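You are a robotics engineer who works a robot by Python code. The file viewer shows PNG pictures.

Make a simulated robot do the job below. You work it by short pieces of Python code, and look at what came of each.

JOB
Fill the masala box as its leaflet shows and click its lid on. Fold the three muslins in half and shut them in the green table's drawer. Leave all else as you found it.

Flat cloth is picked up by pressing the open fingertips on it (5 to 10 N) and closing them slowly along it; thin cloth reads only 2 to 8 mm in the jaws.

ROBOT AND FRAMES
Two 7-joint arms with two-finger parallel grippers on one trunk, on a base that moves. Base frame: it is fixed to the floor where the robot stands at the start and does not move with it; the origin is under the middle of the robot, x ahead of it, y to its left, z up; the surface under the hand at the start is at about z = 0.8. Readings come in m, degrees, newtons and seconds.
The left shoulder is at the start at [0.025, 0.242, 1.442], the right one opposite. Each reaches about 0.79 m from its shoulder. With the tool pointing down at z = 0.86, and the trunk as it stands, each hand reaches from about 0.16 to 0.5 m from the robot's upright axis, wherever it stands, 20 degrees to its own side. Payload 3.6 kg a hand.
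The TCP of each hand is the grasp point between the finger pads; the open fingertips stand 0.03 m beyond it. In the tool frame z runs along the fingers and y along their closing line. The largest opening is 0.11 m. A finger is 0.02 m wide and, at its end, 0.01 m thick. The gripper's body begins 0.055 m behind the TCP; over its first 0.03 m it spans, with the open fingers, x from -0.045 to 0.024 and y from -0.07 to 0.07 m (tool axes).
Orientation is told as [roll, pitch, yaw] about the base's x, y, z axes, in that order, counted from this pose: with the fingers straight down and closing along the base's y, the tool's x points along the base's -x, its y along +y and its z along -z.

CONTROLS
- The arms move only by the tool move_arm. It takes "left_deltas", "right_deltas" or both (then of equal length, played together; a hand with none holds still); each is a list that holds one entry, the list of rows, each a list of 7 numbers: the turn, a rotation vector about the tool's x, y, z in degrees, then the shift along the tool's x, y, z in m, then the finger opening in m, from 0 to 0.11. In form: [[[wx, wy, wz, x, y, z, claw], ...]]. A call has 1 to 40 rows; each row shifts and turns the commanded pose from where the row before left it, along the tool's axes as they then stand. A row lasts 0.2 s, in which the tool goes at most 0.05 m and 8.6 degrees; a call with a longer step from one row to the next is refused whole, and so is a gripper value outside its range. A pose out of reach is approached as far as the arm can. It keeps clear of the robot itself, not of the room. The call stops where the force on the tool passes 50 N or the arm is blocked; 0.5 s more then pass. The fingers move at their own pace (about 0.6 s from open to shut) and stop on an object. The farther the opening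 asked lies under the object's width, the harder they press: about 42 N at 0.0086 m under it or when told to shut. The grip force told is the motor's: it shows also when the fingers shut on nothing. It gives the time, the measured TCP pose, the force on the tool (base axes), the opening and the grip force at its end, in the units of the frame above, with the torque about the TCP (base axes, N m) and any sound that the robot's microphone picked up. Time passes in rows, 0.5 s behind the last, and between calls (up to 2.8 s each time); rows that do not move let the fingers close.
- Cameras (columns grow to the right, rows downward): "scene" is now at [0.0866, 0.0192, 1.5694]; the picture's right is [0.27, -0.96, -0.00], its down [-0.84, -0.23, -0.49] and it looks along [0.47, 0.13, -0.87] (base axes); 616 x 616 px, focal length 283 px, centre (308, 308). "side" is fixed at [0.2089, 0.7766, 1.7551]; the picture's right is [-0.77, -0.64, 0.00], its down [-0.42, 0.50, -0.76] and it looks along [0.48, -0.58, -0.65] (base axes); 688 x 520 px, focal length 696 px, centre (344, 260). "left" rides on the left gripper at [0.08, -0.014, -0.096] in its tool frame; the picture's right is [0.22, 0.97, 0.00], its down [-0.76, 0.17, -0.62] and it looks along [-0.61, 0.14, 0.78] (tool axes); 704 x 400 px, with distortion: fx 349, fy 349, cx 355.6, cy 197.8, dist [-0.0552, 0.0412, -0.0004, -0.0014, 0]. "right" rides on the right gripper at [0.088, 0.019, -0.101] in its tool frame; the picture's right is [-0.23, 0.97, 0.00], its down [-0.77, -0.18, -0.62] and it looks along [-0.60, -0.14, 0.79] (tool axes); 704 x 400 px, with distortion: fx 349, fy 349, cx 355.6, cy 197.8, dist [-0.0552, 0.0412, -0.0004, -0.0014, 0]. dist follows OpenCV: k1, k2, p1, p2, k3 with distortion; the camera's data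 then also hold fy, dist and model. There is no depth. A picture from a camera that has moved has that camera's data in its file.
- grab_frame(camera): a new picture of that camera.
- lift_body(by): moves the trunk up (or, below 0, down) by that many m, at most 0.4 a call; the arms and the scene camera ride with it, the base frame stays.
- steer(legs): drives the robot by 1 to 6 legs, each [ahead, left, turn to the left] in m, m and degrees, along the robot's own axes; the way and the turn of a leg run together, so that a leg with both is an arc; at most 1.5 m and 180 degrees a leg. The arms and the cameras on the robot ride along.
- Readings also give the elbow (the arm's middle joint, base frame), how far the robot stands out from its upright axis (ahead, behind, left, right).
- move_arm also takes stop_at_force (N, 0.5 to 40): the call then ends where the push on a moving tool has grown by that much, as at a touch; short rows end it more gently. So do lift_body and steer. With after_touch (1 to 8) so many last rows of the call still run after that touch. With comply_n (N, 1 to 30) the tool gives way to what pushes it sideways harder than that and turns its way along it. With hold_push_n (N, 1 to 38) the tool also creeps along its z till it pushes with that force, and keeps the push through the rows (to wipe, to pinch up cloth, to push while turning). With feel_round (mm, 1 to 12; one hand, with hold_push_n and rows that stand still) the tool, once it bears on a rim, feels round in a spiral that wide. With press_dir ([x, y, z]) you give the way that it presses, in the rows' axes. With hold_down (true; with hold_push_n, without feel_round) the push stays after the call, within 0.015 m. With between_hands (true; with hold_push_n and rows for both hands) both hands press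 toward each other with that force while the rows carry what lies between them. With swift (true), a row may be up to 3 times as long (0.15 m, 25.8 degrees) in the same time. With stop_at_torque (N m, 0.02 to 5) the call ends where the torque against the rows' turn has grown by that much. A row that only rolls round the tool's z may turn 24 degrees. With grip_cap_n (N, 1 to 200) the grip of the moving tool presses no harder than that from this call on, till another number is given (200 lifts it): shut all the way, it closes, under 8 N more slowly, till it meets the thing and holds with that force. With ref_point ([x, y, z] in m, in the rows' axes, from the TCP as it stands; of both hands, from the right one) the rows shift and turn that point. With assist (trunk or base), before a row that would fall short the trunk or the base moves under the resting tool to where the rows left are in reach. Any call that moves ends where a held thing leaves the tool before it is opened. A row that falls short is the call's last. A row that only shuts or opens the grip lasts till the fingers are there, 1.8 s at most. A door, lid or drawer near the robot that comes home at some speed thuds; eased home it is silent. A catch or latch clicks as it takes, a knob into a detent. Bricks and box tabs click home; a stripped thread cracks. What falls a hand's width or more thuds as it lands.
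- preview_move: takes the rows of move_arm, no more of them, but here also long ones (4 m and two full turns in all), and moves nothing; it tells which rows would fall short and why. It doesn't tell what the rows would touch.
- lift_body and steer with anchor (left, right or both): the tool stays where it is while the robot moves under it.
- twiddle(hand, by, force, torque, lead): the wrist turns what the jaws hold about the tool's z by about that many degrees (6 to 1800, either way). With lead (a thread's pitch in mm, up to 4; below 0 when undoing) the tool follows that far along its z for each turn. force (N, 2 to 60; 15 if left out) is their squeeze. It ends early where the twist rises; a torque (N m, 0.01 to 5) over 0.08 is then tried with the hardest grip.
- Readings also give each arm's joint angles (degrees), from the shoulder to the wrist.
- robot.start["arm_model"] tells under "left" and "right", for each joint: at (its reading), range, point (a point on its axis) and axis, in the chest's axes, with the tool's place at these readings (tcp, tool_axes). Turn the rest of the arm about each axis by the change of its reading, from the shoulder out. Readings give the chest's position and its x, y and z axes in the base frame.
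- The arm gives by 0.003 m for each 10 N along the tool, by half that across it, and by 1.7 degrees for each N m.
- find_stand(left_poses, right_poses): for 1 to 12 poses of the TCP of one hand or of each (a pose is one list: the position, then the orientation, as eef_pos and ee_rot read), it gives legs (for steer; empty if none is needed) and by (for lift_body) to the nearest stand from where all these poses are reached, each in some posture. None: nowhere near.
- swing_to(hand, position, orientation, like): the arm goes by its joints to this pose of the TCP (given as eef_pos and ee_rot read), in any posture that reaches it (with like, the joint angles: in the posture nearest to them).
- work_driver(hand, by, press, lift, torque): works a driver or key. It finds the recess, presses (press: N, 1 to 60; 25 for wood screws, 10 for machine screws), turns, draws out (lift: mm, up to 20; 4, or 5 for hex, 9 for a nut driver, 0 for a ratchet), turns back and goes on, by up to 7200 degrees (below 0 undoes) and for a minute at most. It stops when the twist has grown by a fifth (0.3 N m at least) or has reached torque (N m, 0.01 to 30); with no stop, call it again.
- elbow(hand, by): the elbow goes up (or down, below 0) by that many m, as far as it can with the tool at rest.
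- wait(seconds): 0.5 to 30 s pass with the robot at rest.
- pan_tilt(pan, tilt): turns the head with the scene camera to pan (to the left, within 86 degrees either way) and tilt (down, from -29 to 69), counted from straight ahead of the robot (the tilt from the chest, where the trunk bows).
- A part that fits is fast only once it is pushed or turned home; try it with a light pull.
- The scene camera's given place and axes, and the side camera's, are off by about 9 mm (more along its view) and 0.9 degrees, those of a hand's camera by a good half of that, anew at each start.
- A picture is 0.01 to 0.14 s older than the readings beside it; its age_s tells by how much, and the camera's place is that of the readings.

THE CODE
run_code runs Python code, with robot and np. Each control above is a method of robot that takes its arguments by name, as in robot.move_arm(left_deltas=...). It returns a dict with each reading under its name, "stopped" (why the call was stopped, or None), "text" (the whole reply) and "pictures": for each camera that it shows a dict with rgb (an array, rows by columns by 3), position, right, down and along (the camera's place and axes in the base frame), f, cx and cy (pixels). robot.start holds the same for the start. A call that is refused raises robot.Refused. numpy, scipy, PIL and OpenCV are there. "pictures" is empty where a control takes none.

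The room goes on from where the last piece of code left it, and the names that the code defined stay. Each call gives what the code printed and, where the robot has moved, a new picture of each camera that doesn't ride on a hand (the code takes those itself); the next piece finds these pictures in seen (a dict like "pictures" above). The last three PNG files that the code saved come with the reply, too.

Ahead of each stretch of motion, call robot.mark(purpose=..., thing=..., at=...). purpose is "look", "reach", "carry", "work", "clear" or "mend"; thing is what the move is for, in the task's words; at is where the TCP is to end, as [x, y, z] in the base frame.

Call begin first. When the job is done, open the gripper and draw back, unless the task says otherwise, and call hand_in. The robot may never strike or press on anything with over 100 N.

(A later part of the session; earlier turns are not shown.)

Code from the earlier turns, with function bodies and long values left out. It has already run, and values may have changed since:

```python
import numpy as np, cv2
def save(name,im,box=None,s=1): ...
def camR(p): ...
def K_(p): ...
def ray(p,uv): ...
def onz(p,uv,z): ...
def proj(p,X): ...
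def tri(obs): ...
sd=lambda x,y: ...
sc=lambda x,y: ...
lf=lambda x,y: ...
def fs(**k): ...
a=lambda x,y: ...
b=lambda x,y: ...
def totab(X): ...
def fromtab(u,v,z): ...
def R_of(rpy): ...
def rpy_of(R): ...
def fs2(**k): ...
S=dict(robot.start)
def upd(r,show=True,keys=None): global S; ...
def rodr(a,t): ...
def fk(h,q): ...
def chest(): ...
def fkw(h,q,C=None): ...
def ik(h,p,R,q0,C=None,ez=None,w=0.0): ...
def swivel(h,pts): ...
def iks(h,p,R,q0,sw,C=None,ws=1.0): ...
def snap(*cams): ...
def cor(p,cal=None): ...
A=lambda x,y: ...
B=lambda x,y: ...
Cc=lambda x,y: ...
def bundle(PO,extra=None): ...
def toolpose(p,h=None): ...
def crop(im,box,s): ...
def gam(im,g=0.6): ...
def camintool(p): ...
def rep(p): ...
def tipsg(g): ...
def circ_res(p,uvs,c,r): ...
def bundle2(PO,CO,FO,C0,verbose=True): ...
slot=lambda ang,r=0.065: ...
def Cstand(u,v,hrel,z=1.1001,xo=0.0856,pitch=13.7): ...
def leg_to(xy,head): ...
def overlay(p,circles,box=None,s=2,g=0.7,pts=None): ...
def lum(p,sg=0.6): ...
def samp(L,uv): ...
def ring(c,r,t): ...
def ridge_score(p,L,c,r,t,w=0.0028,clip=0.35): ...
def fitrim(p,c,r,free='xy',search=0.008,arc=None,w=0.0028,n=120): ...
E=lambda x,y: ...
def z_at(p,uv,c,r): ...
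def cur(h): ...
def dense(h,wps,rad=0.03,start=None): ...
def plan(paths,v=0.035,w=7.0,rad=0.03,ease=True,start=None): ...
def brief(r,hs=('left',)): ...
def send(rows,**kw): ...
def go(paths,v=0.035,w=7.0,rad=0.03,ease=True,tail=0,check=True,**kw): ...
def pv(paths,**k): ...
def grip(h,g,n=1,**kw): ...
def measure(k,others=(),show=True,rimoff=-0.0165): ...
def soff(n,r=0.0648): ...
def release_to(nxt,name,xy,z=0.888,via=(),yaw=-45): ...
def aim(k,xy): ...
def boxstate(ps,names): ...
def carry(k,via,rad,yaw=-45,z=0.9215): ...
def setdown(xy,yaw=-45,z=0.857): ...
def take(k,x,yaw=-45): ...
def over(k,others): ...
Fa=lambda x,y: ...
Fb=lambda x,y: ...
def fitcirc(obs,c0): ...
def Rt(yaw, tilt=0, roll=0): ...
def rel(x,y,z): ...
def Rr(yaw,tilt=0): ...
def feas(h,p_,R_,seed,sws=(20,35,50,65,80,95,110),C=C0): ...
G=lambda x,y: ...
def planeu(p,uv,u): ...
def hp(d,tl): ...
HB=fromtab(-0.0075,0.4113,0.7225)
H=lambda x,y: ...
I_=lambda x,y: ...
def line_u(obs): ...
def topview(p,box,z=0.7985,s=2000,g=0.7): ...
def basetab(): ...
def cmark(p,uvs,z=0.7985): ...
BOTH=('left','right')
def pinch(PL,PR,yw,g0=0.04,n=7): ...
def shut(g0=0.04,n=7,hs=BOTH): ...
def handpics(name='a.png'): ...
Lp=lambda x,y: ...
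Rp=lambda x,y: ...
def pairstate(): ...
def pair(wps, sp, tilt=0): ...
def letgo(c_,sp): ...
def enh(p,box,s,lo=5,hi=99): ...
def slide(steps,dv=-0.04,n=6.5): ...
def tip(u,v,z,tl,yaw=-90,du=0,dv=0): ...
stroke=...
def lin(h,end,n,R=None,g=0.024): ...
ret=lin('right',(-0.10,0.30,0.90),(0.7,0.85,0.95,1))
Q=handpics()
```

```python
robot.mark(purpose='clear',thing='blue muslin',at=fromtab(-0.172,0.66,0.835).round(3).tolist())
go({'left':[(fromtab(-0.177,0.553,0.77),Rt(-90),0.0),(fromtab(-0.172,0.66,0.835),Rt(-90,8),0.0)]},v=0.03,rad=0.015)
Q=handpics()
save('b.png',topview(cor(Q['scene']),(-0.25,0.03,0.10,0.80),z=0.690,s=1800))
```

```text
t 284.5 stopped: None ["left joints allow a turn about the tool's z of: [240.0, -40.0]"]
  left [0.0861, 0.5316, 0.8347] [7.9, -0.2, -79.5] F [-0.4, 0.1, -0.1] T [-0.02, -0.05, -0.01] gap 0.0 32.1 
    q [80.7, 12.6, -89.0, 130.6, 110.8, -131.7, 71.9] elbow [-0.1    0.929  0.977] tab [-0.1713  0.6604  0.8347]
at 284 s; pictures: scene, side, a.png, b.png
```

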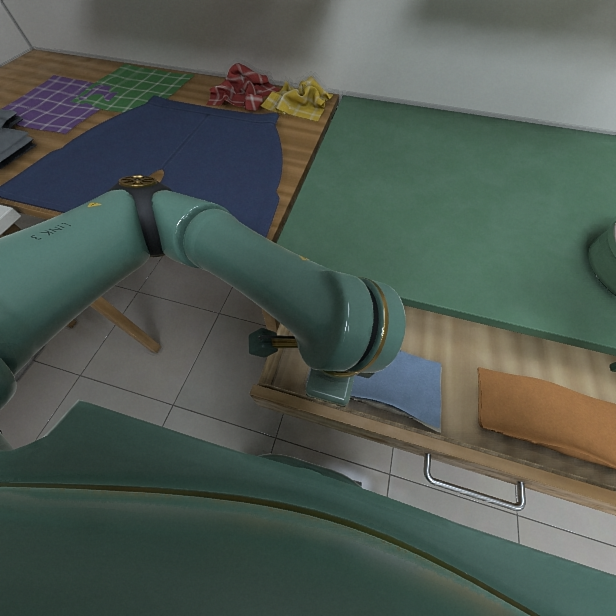

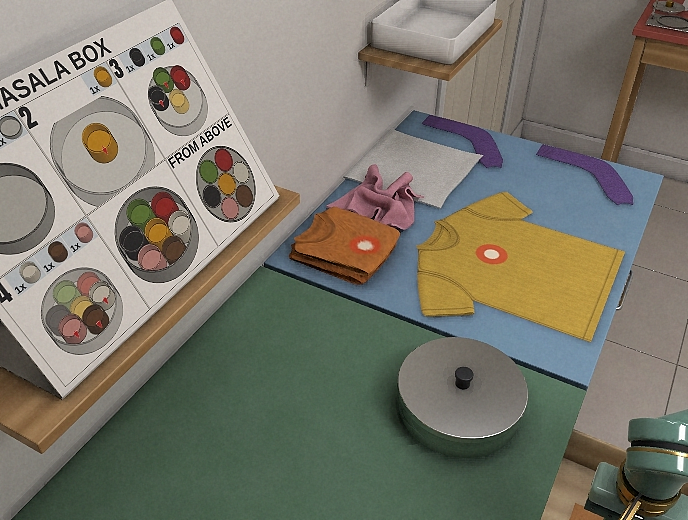

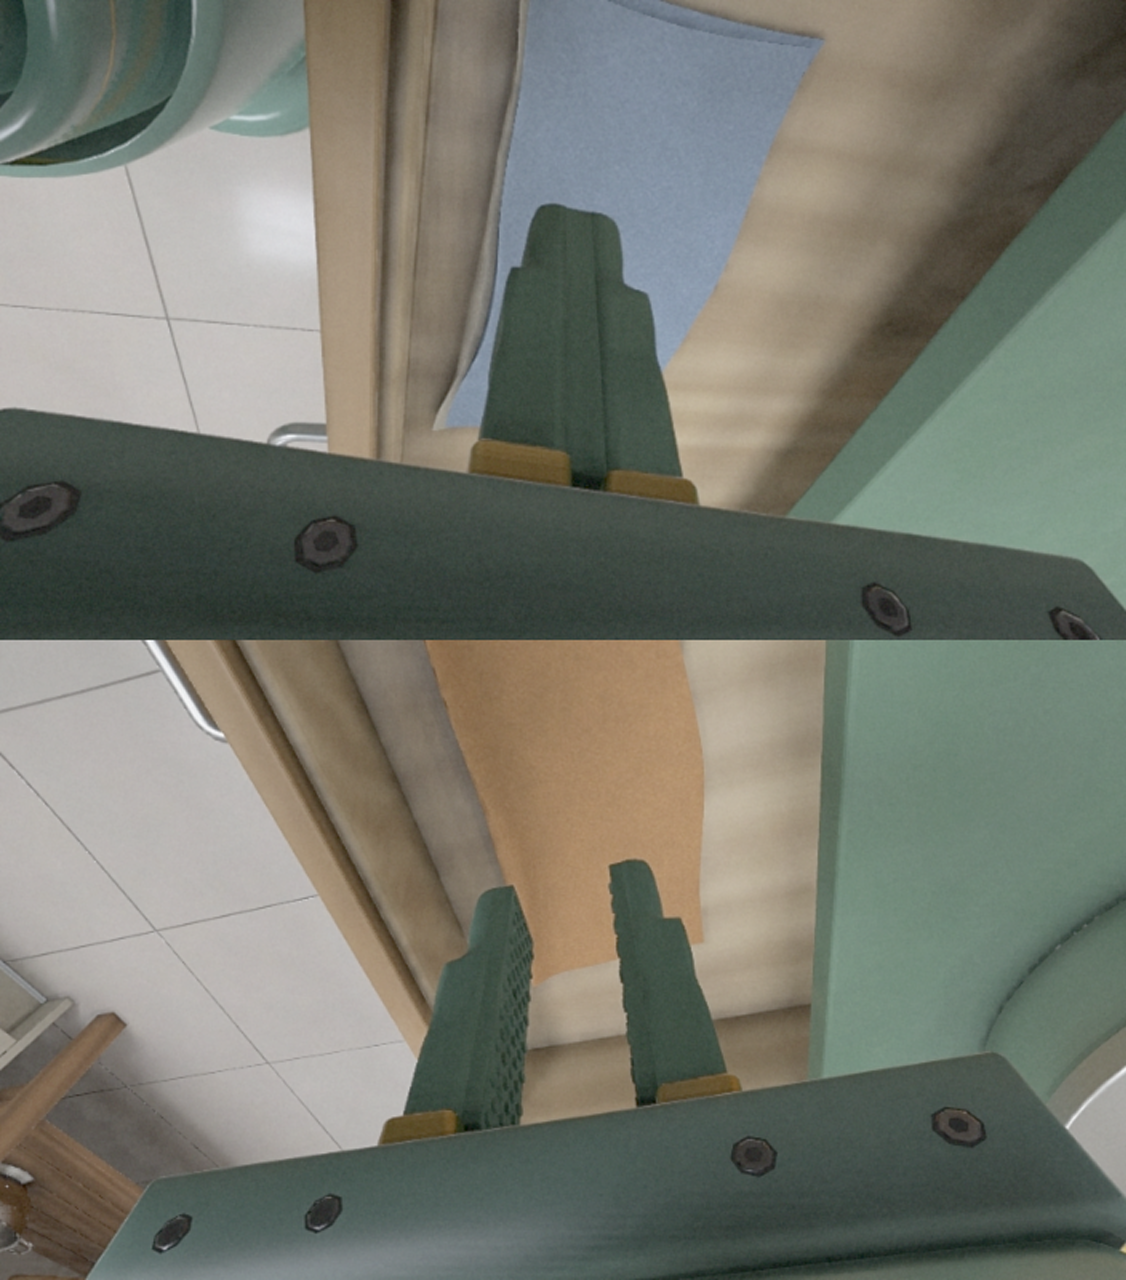

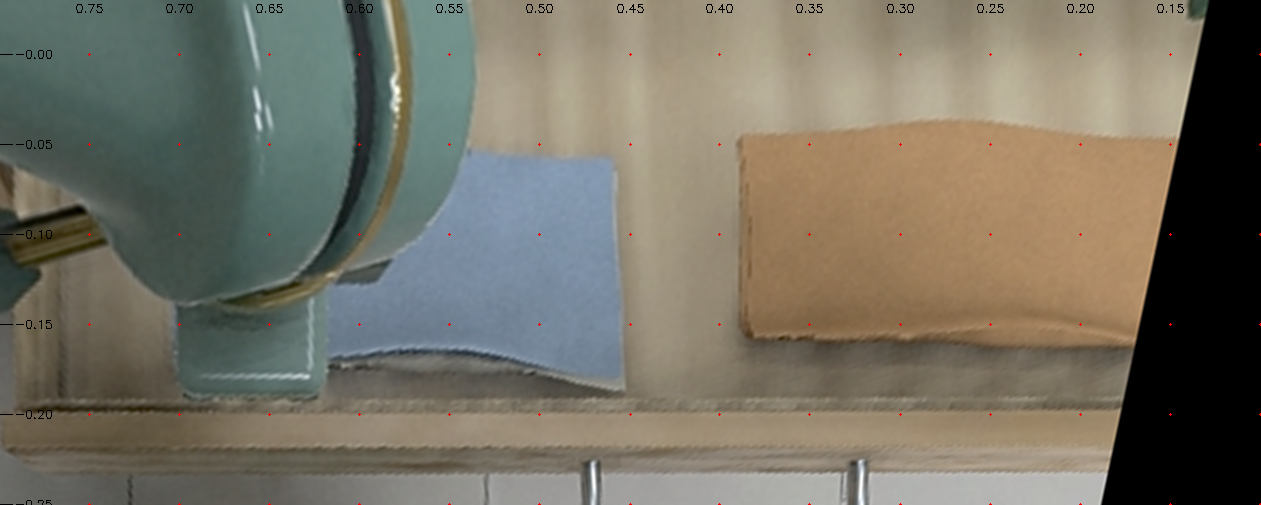

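```python
ims=[]
for z in (0.690,0.700,0.710,0.720):
    row=np.vstack([topview(cor(Q[c]),(-0.21,-0.12,0.44,0.72),z=z,s=2000) for c in ('scene','left')])
    cv2.putText(row,'z=%.3f'%z,(440,40),0,0.6,(255,255,0),2);ims.append(row)
save('a.png',np.vstack([np.hstack(ims[:2]),np.hstack(ims[2:])]))
ims=[]
for z in (0.690,0.700,0.710,0.720):
    row=np.vstack([topview(cor(Q[c]),(-0.20,-0.11,0.12,0.40),z=z,s=2000) for c in ('scene','right')])
    cv2.putText(row,'z=%.3f'%z,(440,40),0,0.6,(255,255,0),2);ims.append(row)
save('b.png',np.vstack([np.hstack(ims[:2]),np.hstack(ims[2:])]))
im=gam(Q['left']['rgb'])[0:300,230:540];save('c.png',cv2.resize(im,None,fx=3.6,fy=3.6,interpolation=cv2.INTER_CUBIC))
for c in ('scene','right','left'): print(c,totab(cor(Q[c])['position']).round(3))
```

```text
scene [-0.302  0.665  1.228]
right [-0.08   0.381  0.995]
left [-0.2    0.728  0.917]
at 284 s; pictures: a.png, b.png, c.png
```

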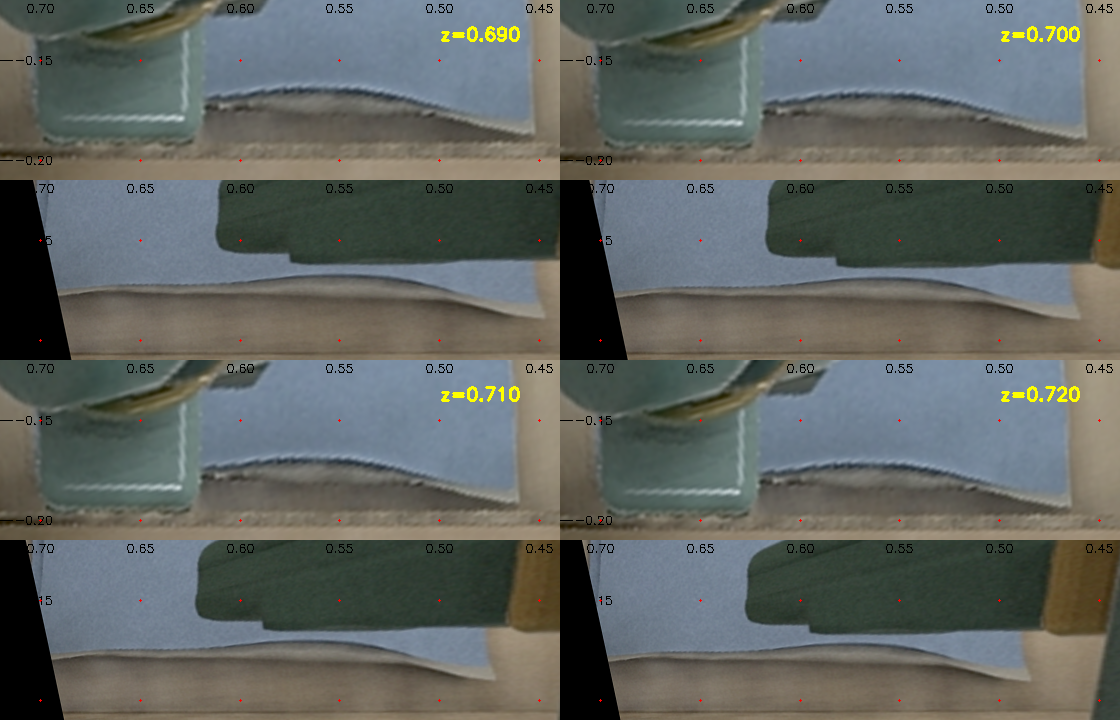

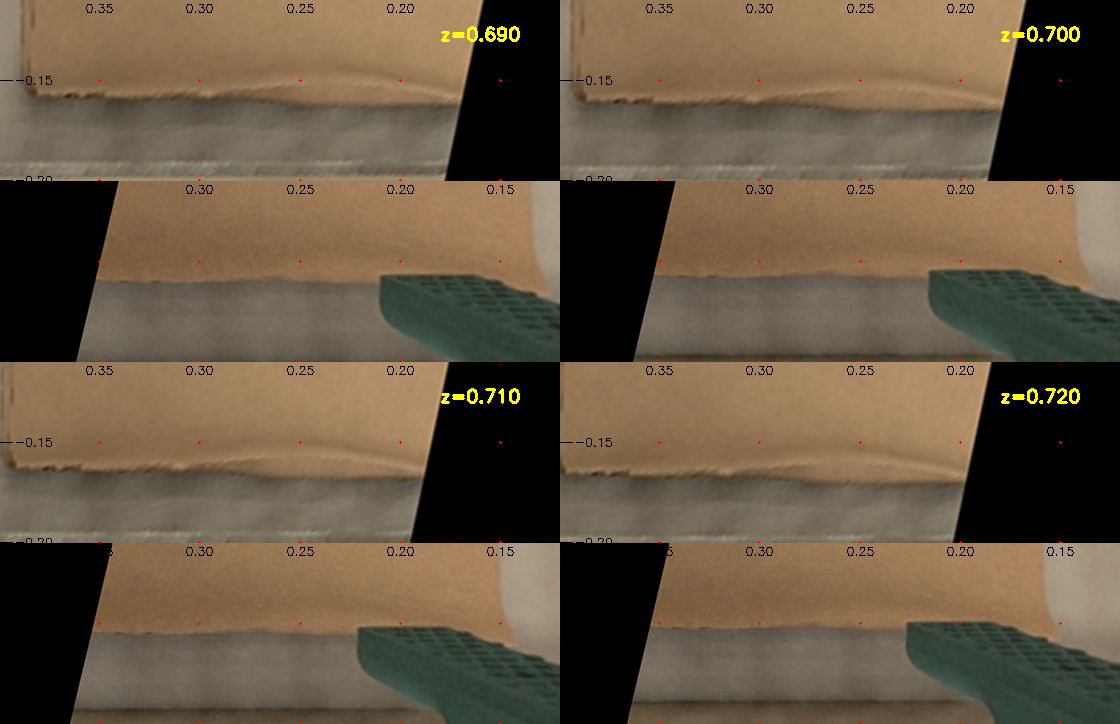

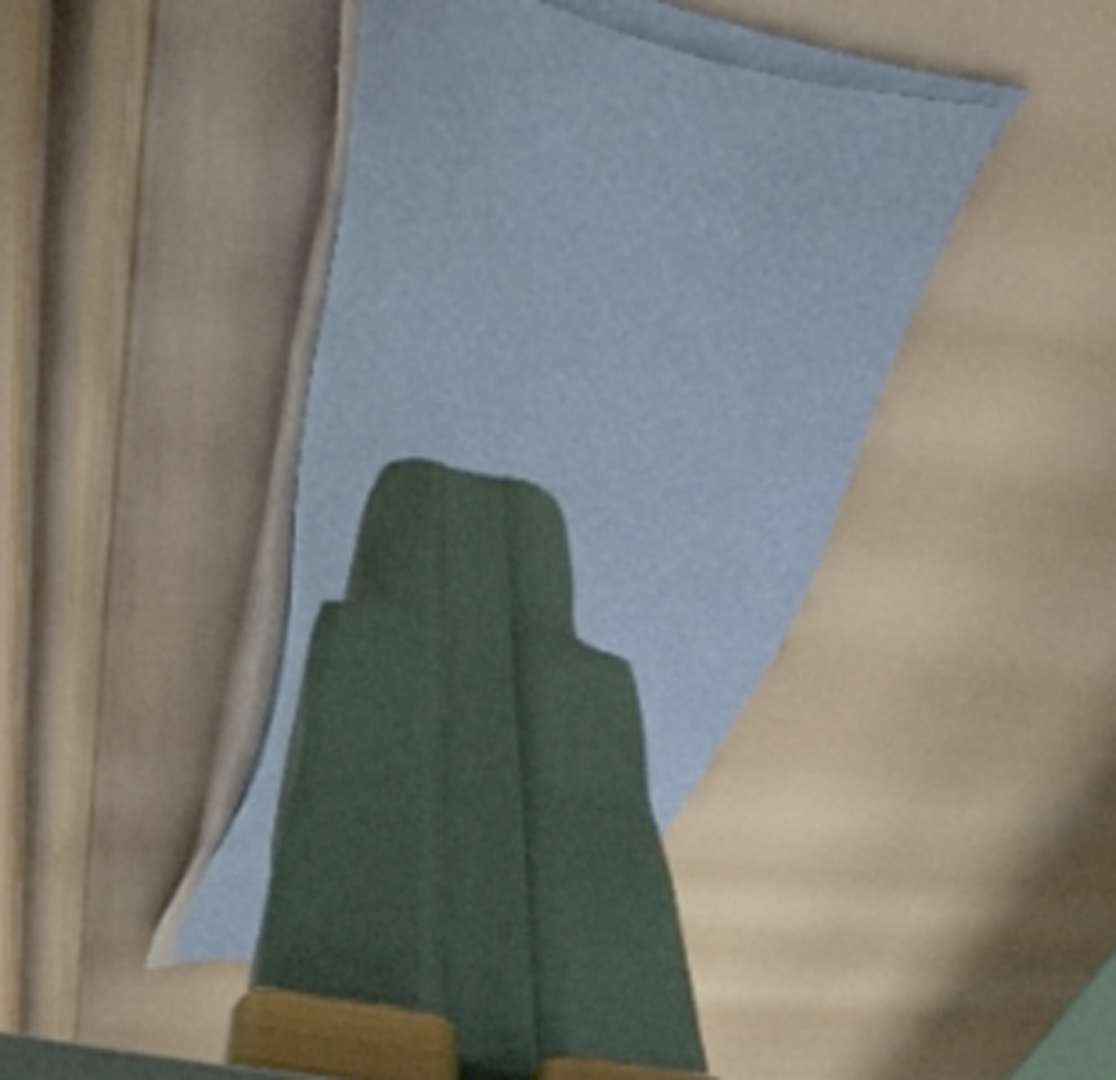

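```python
robot.mark(purpose='reach',thing="green table's drawer",at=tip(-0.252,0.66,0.715,15)[0].round(3).tolist())
r=robot.steer(legs=[leg_to(fromtab(-0.58,0.645,0),10.6)]);upd(r,False);brief(r,BOTH);print(basetab(),S['robot x, y, heading'])
Q=snap('scene','left')
save('b.png',topview(cor(Q['scene']),(-0.30,0.03,0.10,0.82),z=0.690,s=1700))
save('a.png',topview(cor(Q['left']),(-0.30,-0.15,0.45,0.72),z=0.768,s=3000))
push=[tip(-0.255,0.66,0.76,12),tip(-0.252,0.66,0.712,15),tip(-0.183,0.66,0.708,25),tip(-0.103,0.66,0.706,42),tip(-0.033,0.66,0.705,56),tip(-0.003,0.66,0.705,60),tip(0.032,0.66,0.705,60)]
pv({'left':push},v=0.025)
```

```text
t 286.1 stopped: None []
  left [-0.0004, 0.5121, 0.8347] [8.0, -0.1, -79.6] F [-0.1, 0.0, -0.2] T [0.0, -0.03, 0.0] gap 0.0 32.1 
    q [80.8, 12.5, -89.1, 130.6, 110.8, -131.7, 72.0] elbow [-0.189  0.927  0.977] tab [-0.26    0.6571  0.8347]
  right [0.1363, 0.1716, 0.9005] [-0.3, -0.2, -79.4] F [0.5, -0.4, -0.4] T [0.08, 0.09, 0.02] gap 0.0239 0.1 
    q [111.5, 81.4, -99.8, 130.7, -124.2, 106.8, -74.7] elbow [-0.398  0.099  1.102] tab [-0.1882  0.2973  0.9005]
[-0.5817  0.645 ] [-0.3144, 0.441, 10.7]
16 every row is in reach
at 286 s; pictures: scene, side, b.png, a.png
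```

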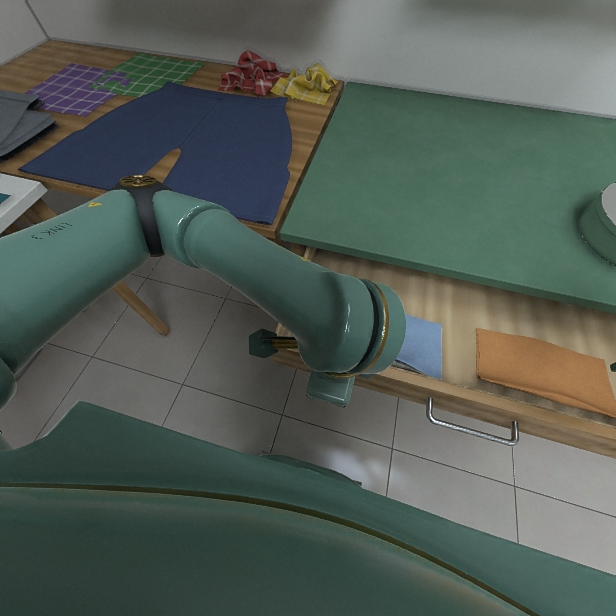

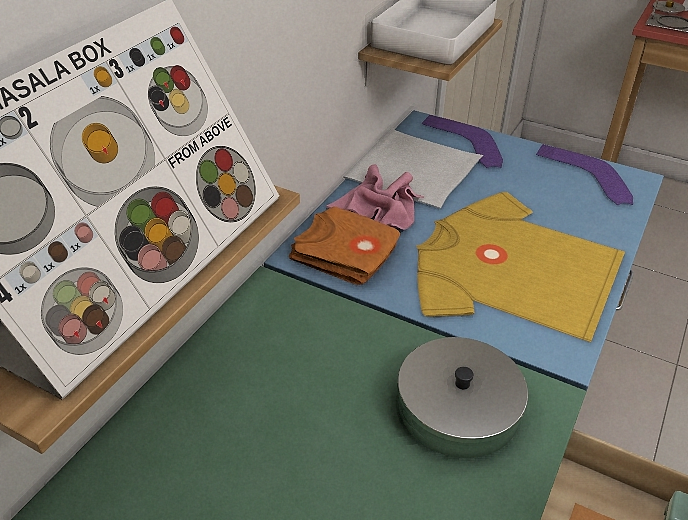

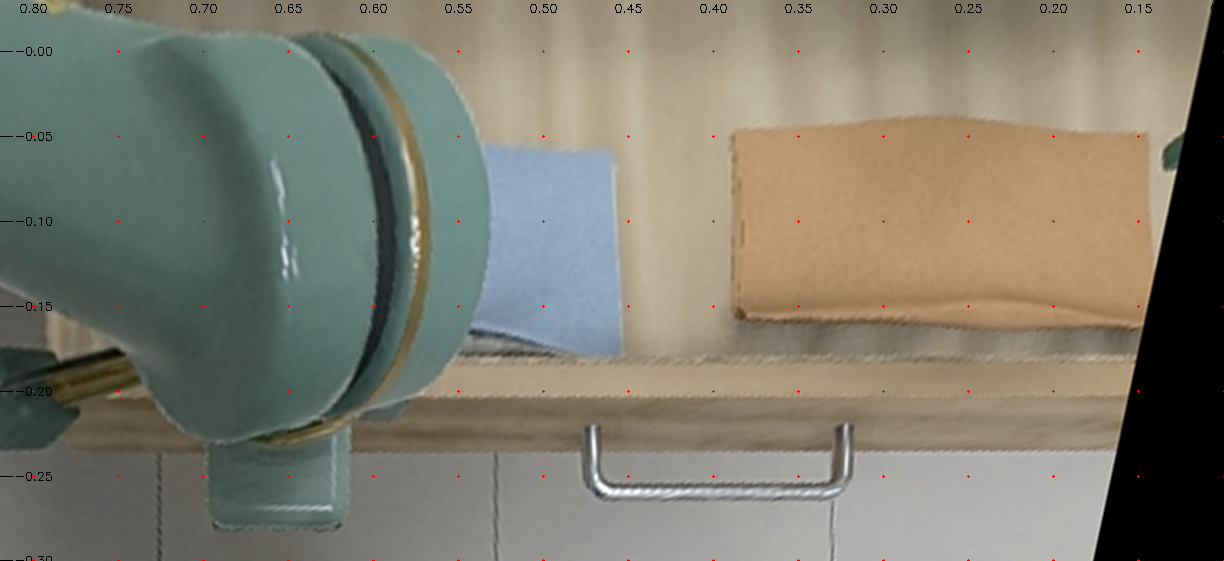

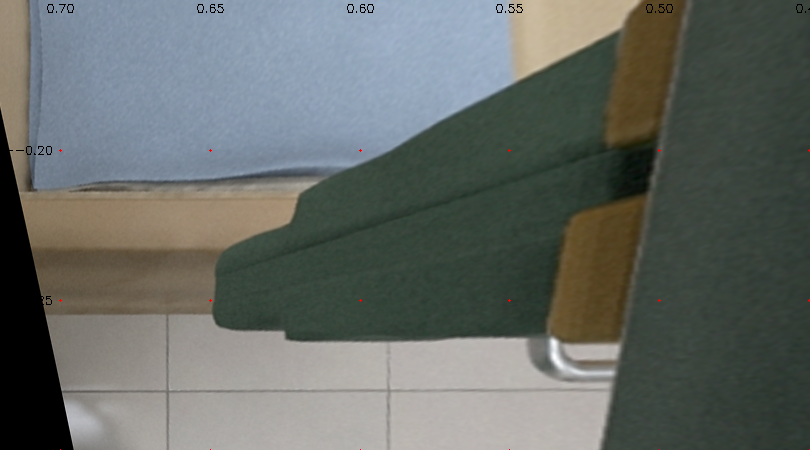

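```python
go({'left':[tip(-0.257,0.66,0.76,12),tip(-0.252,0.66,0.712,15)]},v=0.025,rad=0.01)
robot.mark(purpose='work',thing="green table's drawer",at=tip(0.022,0.66,0.705,60)[0].round(3).tolist())
go({'left':[tip(-0.183,0.66,0.708,25),tip(-0.103,0.66,0.706,42),tip(-0.033,0.66,0.705,56),tip(-0.008,0.66,0.705,60)]},v=0.016,rad=0.02)
Q=snap('scene','left')
save('a.png',gam(Q['left']['rgb']),None,1.6)
```

```text
t 287.7 stopped: None ["left joints allow a turn about the tool's z of: [240.0, -110.0]"]
  left [-0.0016, 0.515, 0.7431] [14.8, 0.1, -79.4] F [0.1, 0.0, 0.2] T [0.0, 0.02, 0.0] gap 0.0 32.5 
    q [64.7, 14.9, -96.1, 125.4, 82.7, -130.0, 63.3] elbow [-0.236  0.939  0.901] tab [-0.2606  0.6602  0.7431]
t 291.4 stopped: None ["left joints allow a turn about the tool's z of: [250.0, -190.0]"]
  left [0.2187, 0.5561, 0.721] [59.8, 0.1, -79.4] F [-5.4, 1.3, -2.9] T [-0.07, 0.08, 0.06] gap 0.0 31.9 
    q [71.9, 12.6, -107.2, 94.2, 25.2, -99.1, 47.8] elbow [-0.215  0.927  0.926] tab [-0.0365  0.6601  0.721 ]
at 291 s; pictures: scene, side, a.png
```

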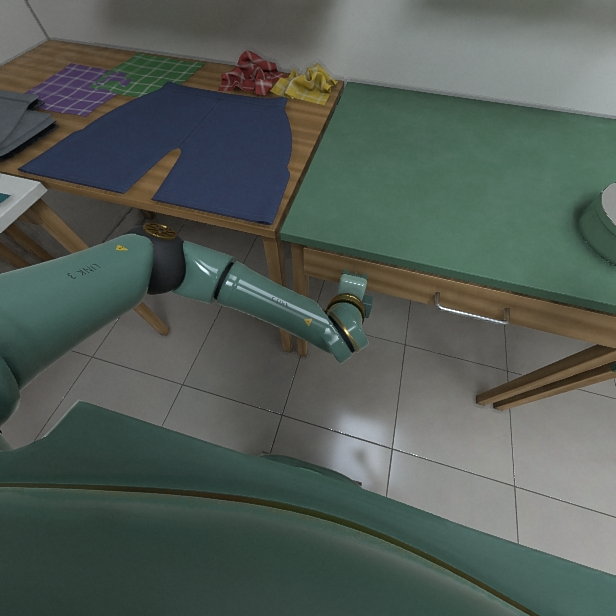

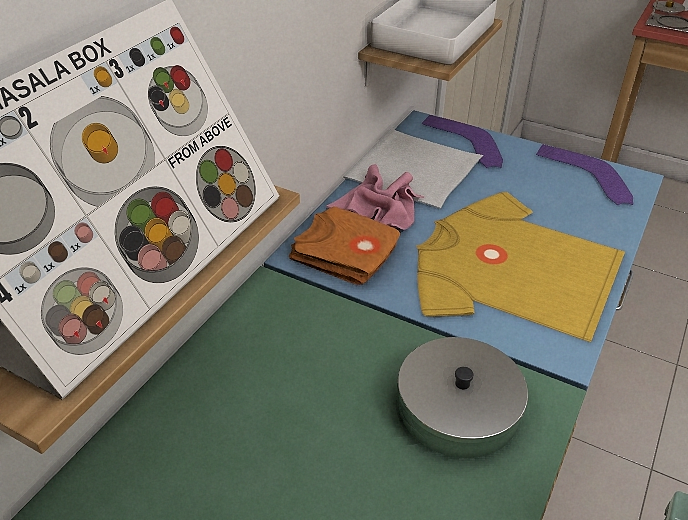

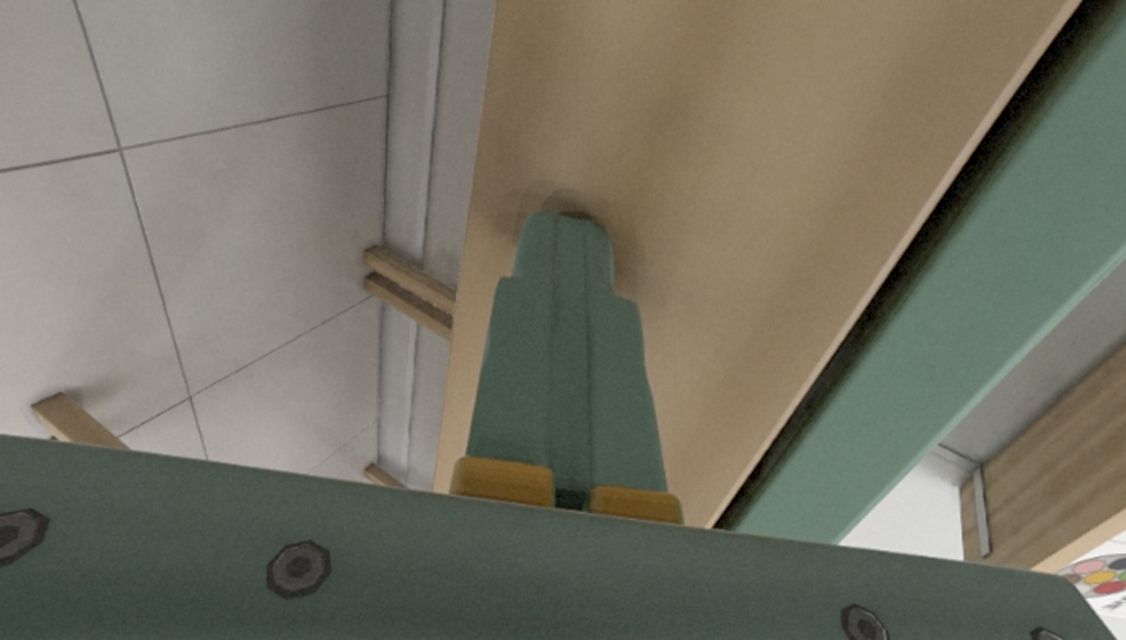

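```python
go({'left':[tip(0.031,0.66,0.705,60)]},v=0.004,ease=False,stop_at_force=9)
Q=snap('scene','left')
save('a.png',gam(Q['left']['rgb']),None,1.6)
save('b.png',topview(cor(Q['scene']),(-0.08,0.08,0.20,0.85),z=0.7225,s=1800))
```

```text
t 294.0 stopped: stopped in row 10 (left hand): the force on the tool changed by as much as was asked; the commanded pose now lies on the row's line, as far along as the tool got ["left joints allow a turn about the tool's z of: [250.0, -200.0]", 'heard: thud', "stopped in row 10 (left hand): the force on the tool changed by as much as was asked; the commanded pose now lies on the row's line, as far along as the tool got"]
  left [0.2503, 0.5619, 0.722] [60.4, -0.2, -79.3] F [-4.6, 1.4, -1.0] T [-0.04, 0.15, 0.06] gap 0.0 32.0 
    q [73.8, 11.5, -106.9, 88.2, 23.8, -92.1, 45.0] elbow [-0.209  0.921  0.934] tab [-0.0044  0.66    0.722 ]
at 294 s; pictures: scene, side, a.png, b.png
```

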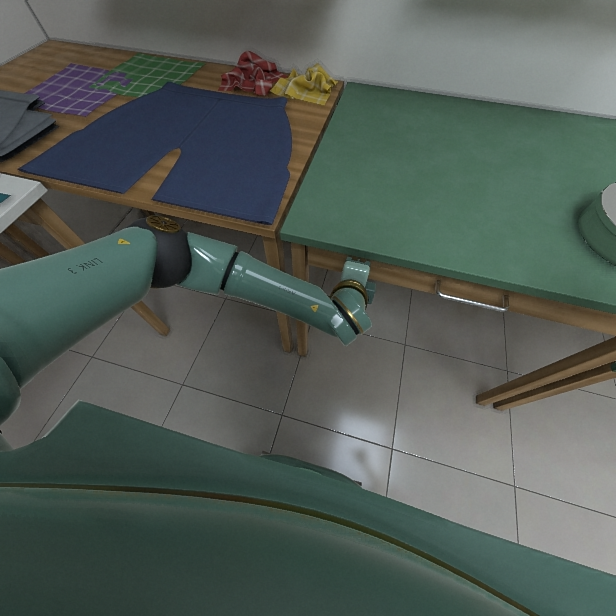

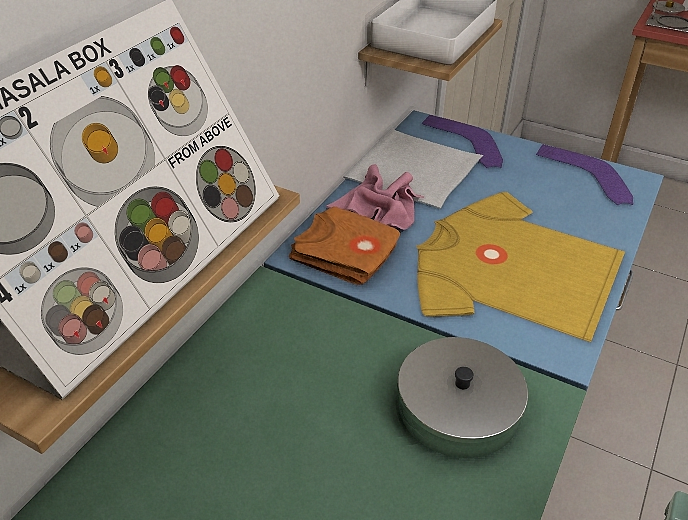

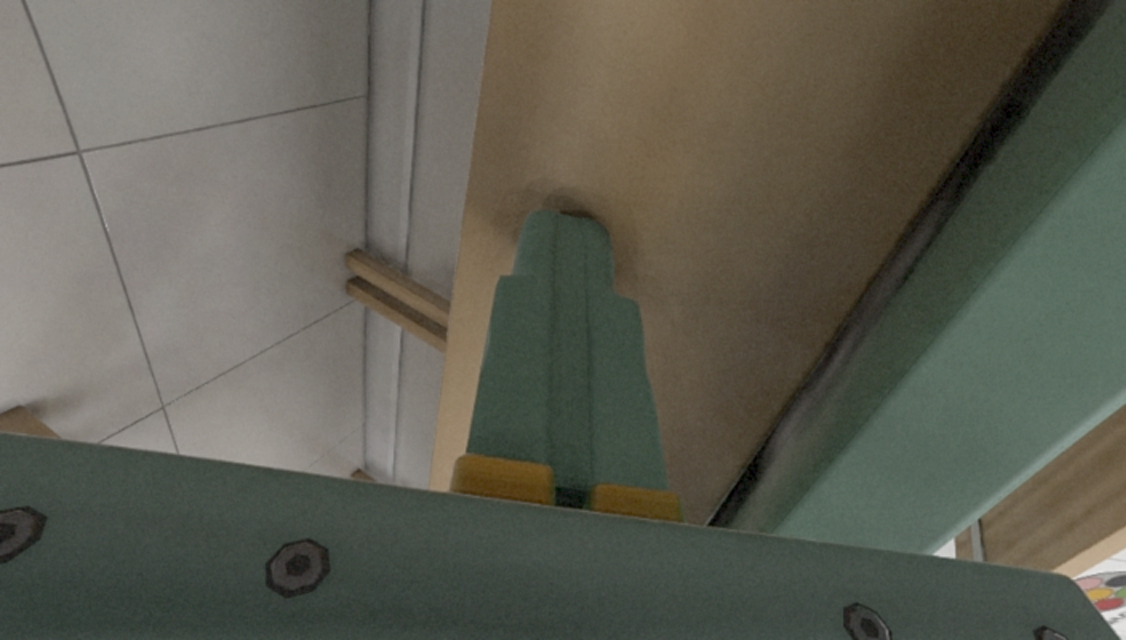

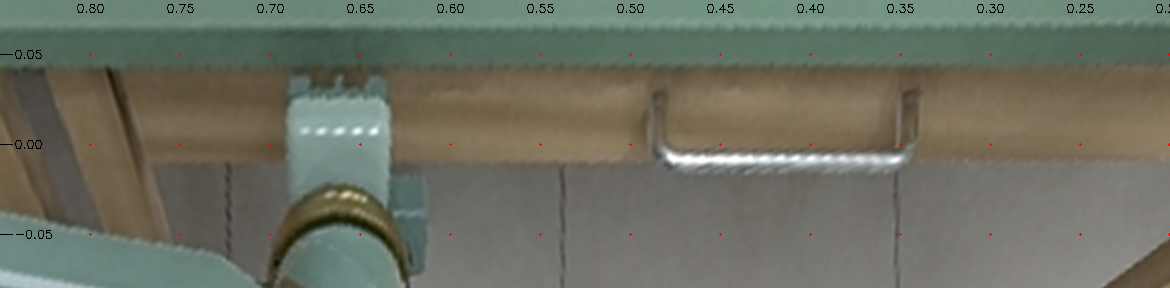

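```python
end=fromtab(-0.16,0.70,0.80)
robot.mark(purpose='clear',thing="green table's drawer",at=end.round(3).tolist())
p1=tip(-0.04,0.665,0.712,56)
go({'left':[(p1[0],p1[1],0.01),(end,Rt(-90,30),0.05)]},v=0.03,rad=0.03)
Q=snap('scene','left','right','side')
save('b.png',topview(cor(Q['scene']),(-0.08,0.08,0.05,0.85),z=0.7225,s=1500))
save('a.png',np.vstack([gam(Q['left']['rgb']),gam(Q['right']['rgb'])]),None,1.3)
save('c.png',np.hstack([robot.start['pictures']['side']['rgb'],Q['side']['rgb']]))
print(S['right_finger_gap'],S['left_finger_gap'])
```

```text
t 296.6 stopped: None ["left joints allow a turn about the tool's z of: [240.0, -180.0]"]
  left [0.0903, 0.5729, 0.8006] [29.9, 0.1, -79.8] F [0.4, 0.3, 0.0] T [-0.03, 0.05, 0.0] gap 0.0502 0.1 
    q [71.6, 24.0, -89.0, 128.0, 75.3, -128.4, 51.4] elbow [-0.223  0.987  0.94 ] tab [-0.1596  0.7002  0.8006]
0.0239 0.0502
at 297 s; pictures: scene, side, b.png, a.png, c.png
```

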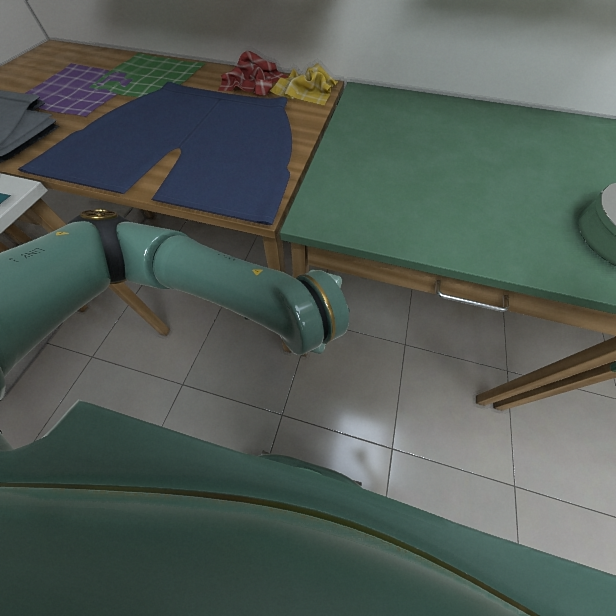

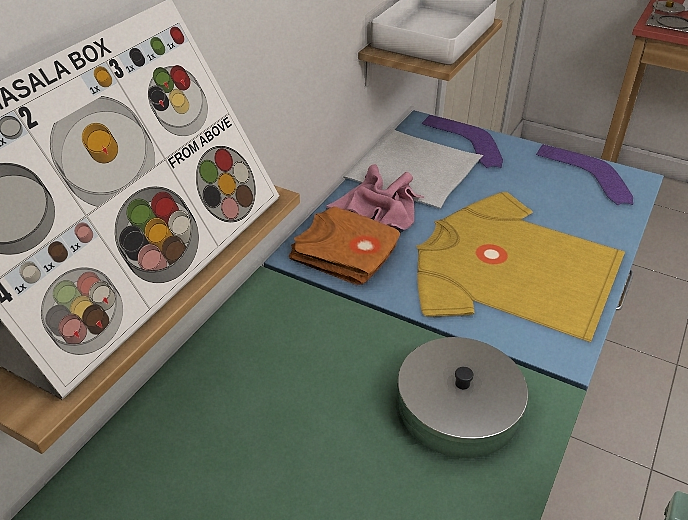

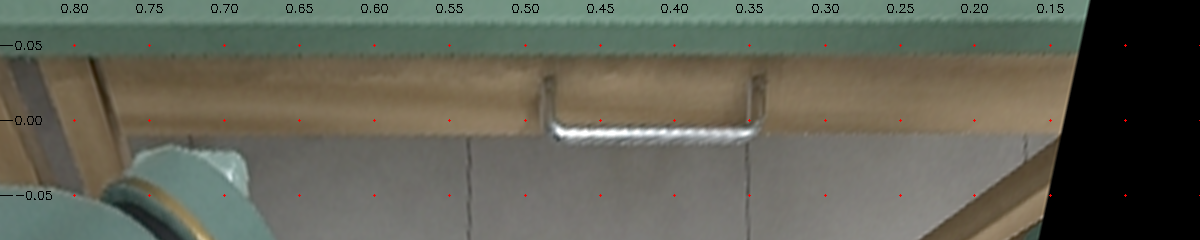

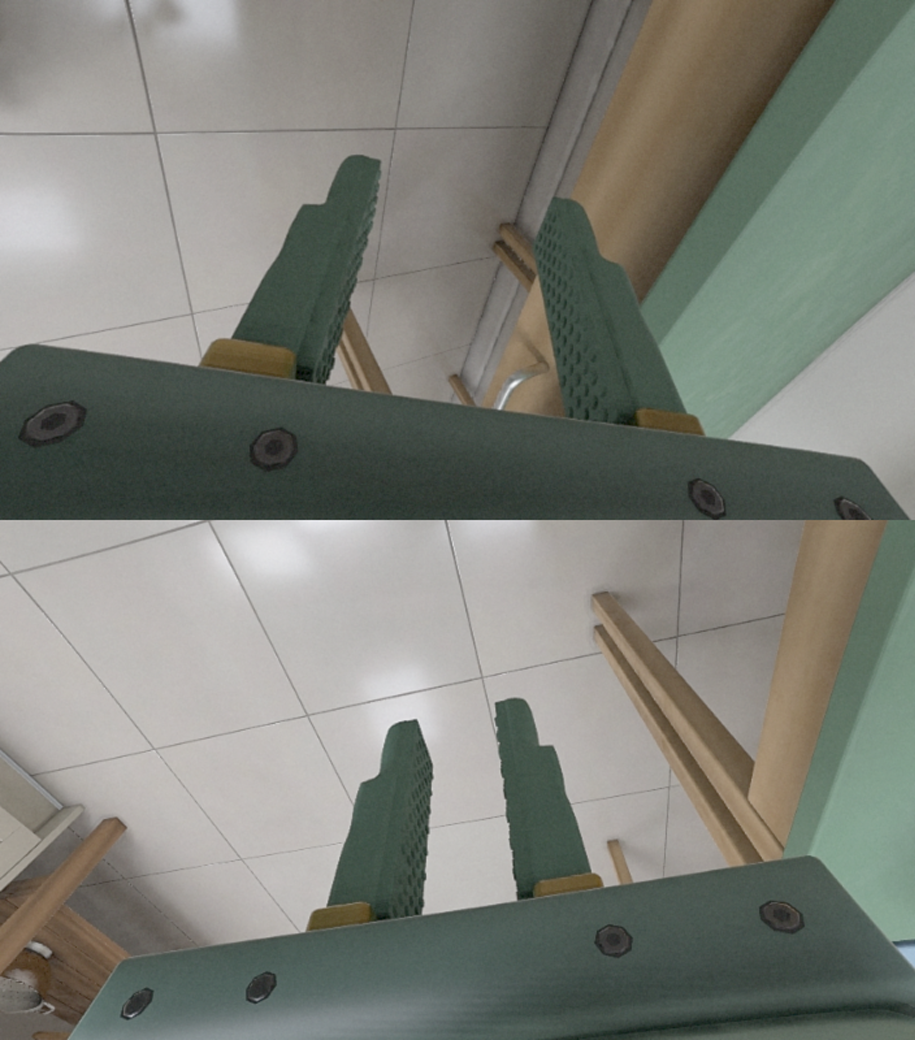

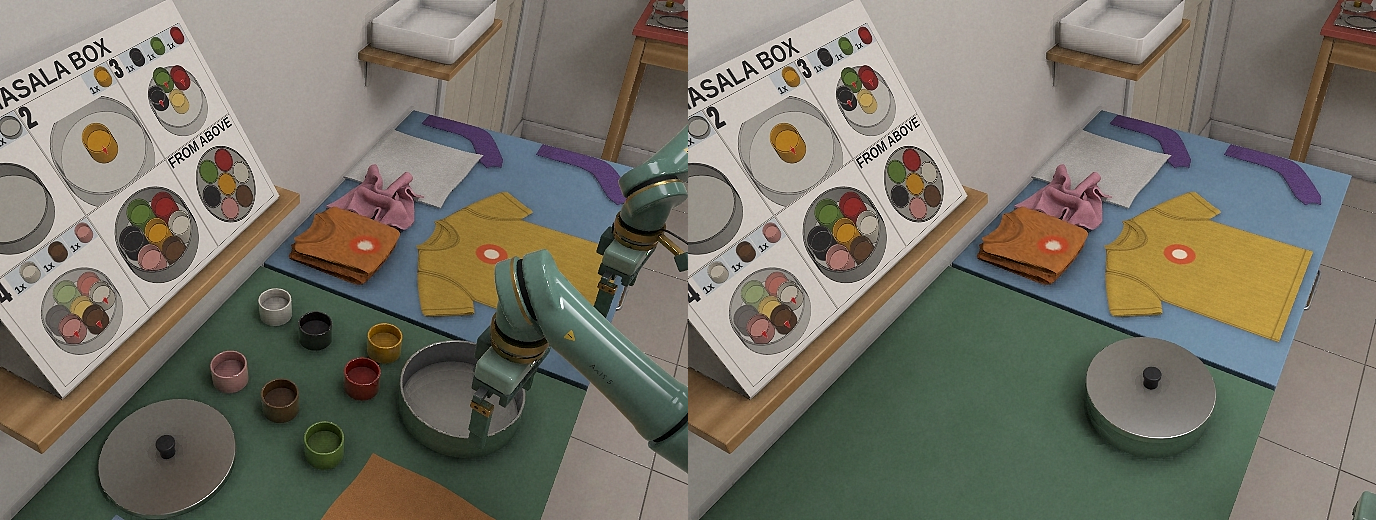

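Request:
hand_in()

```text
Handed in.
```

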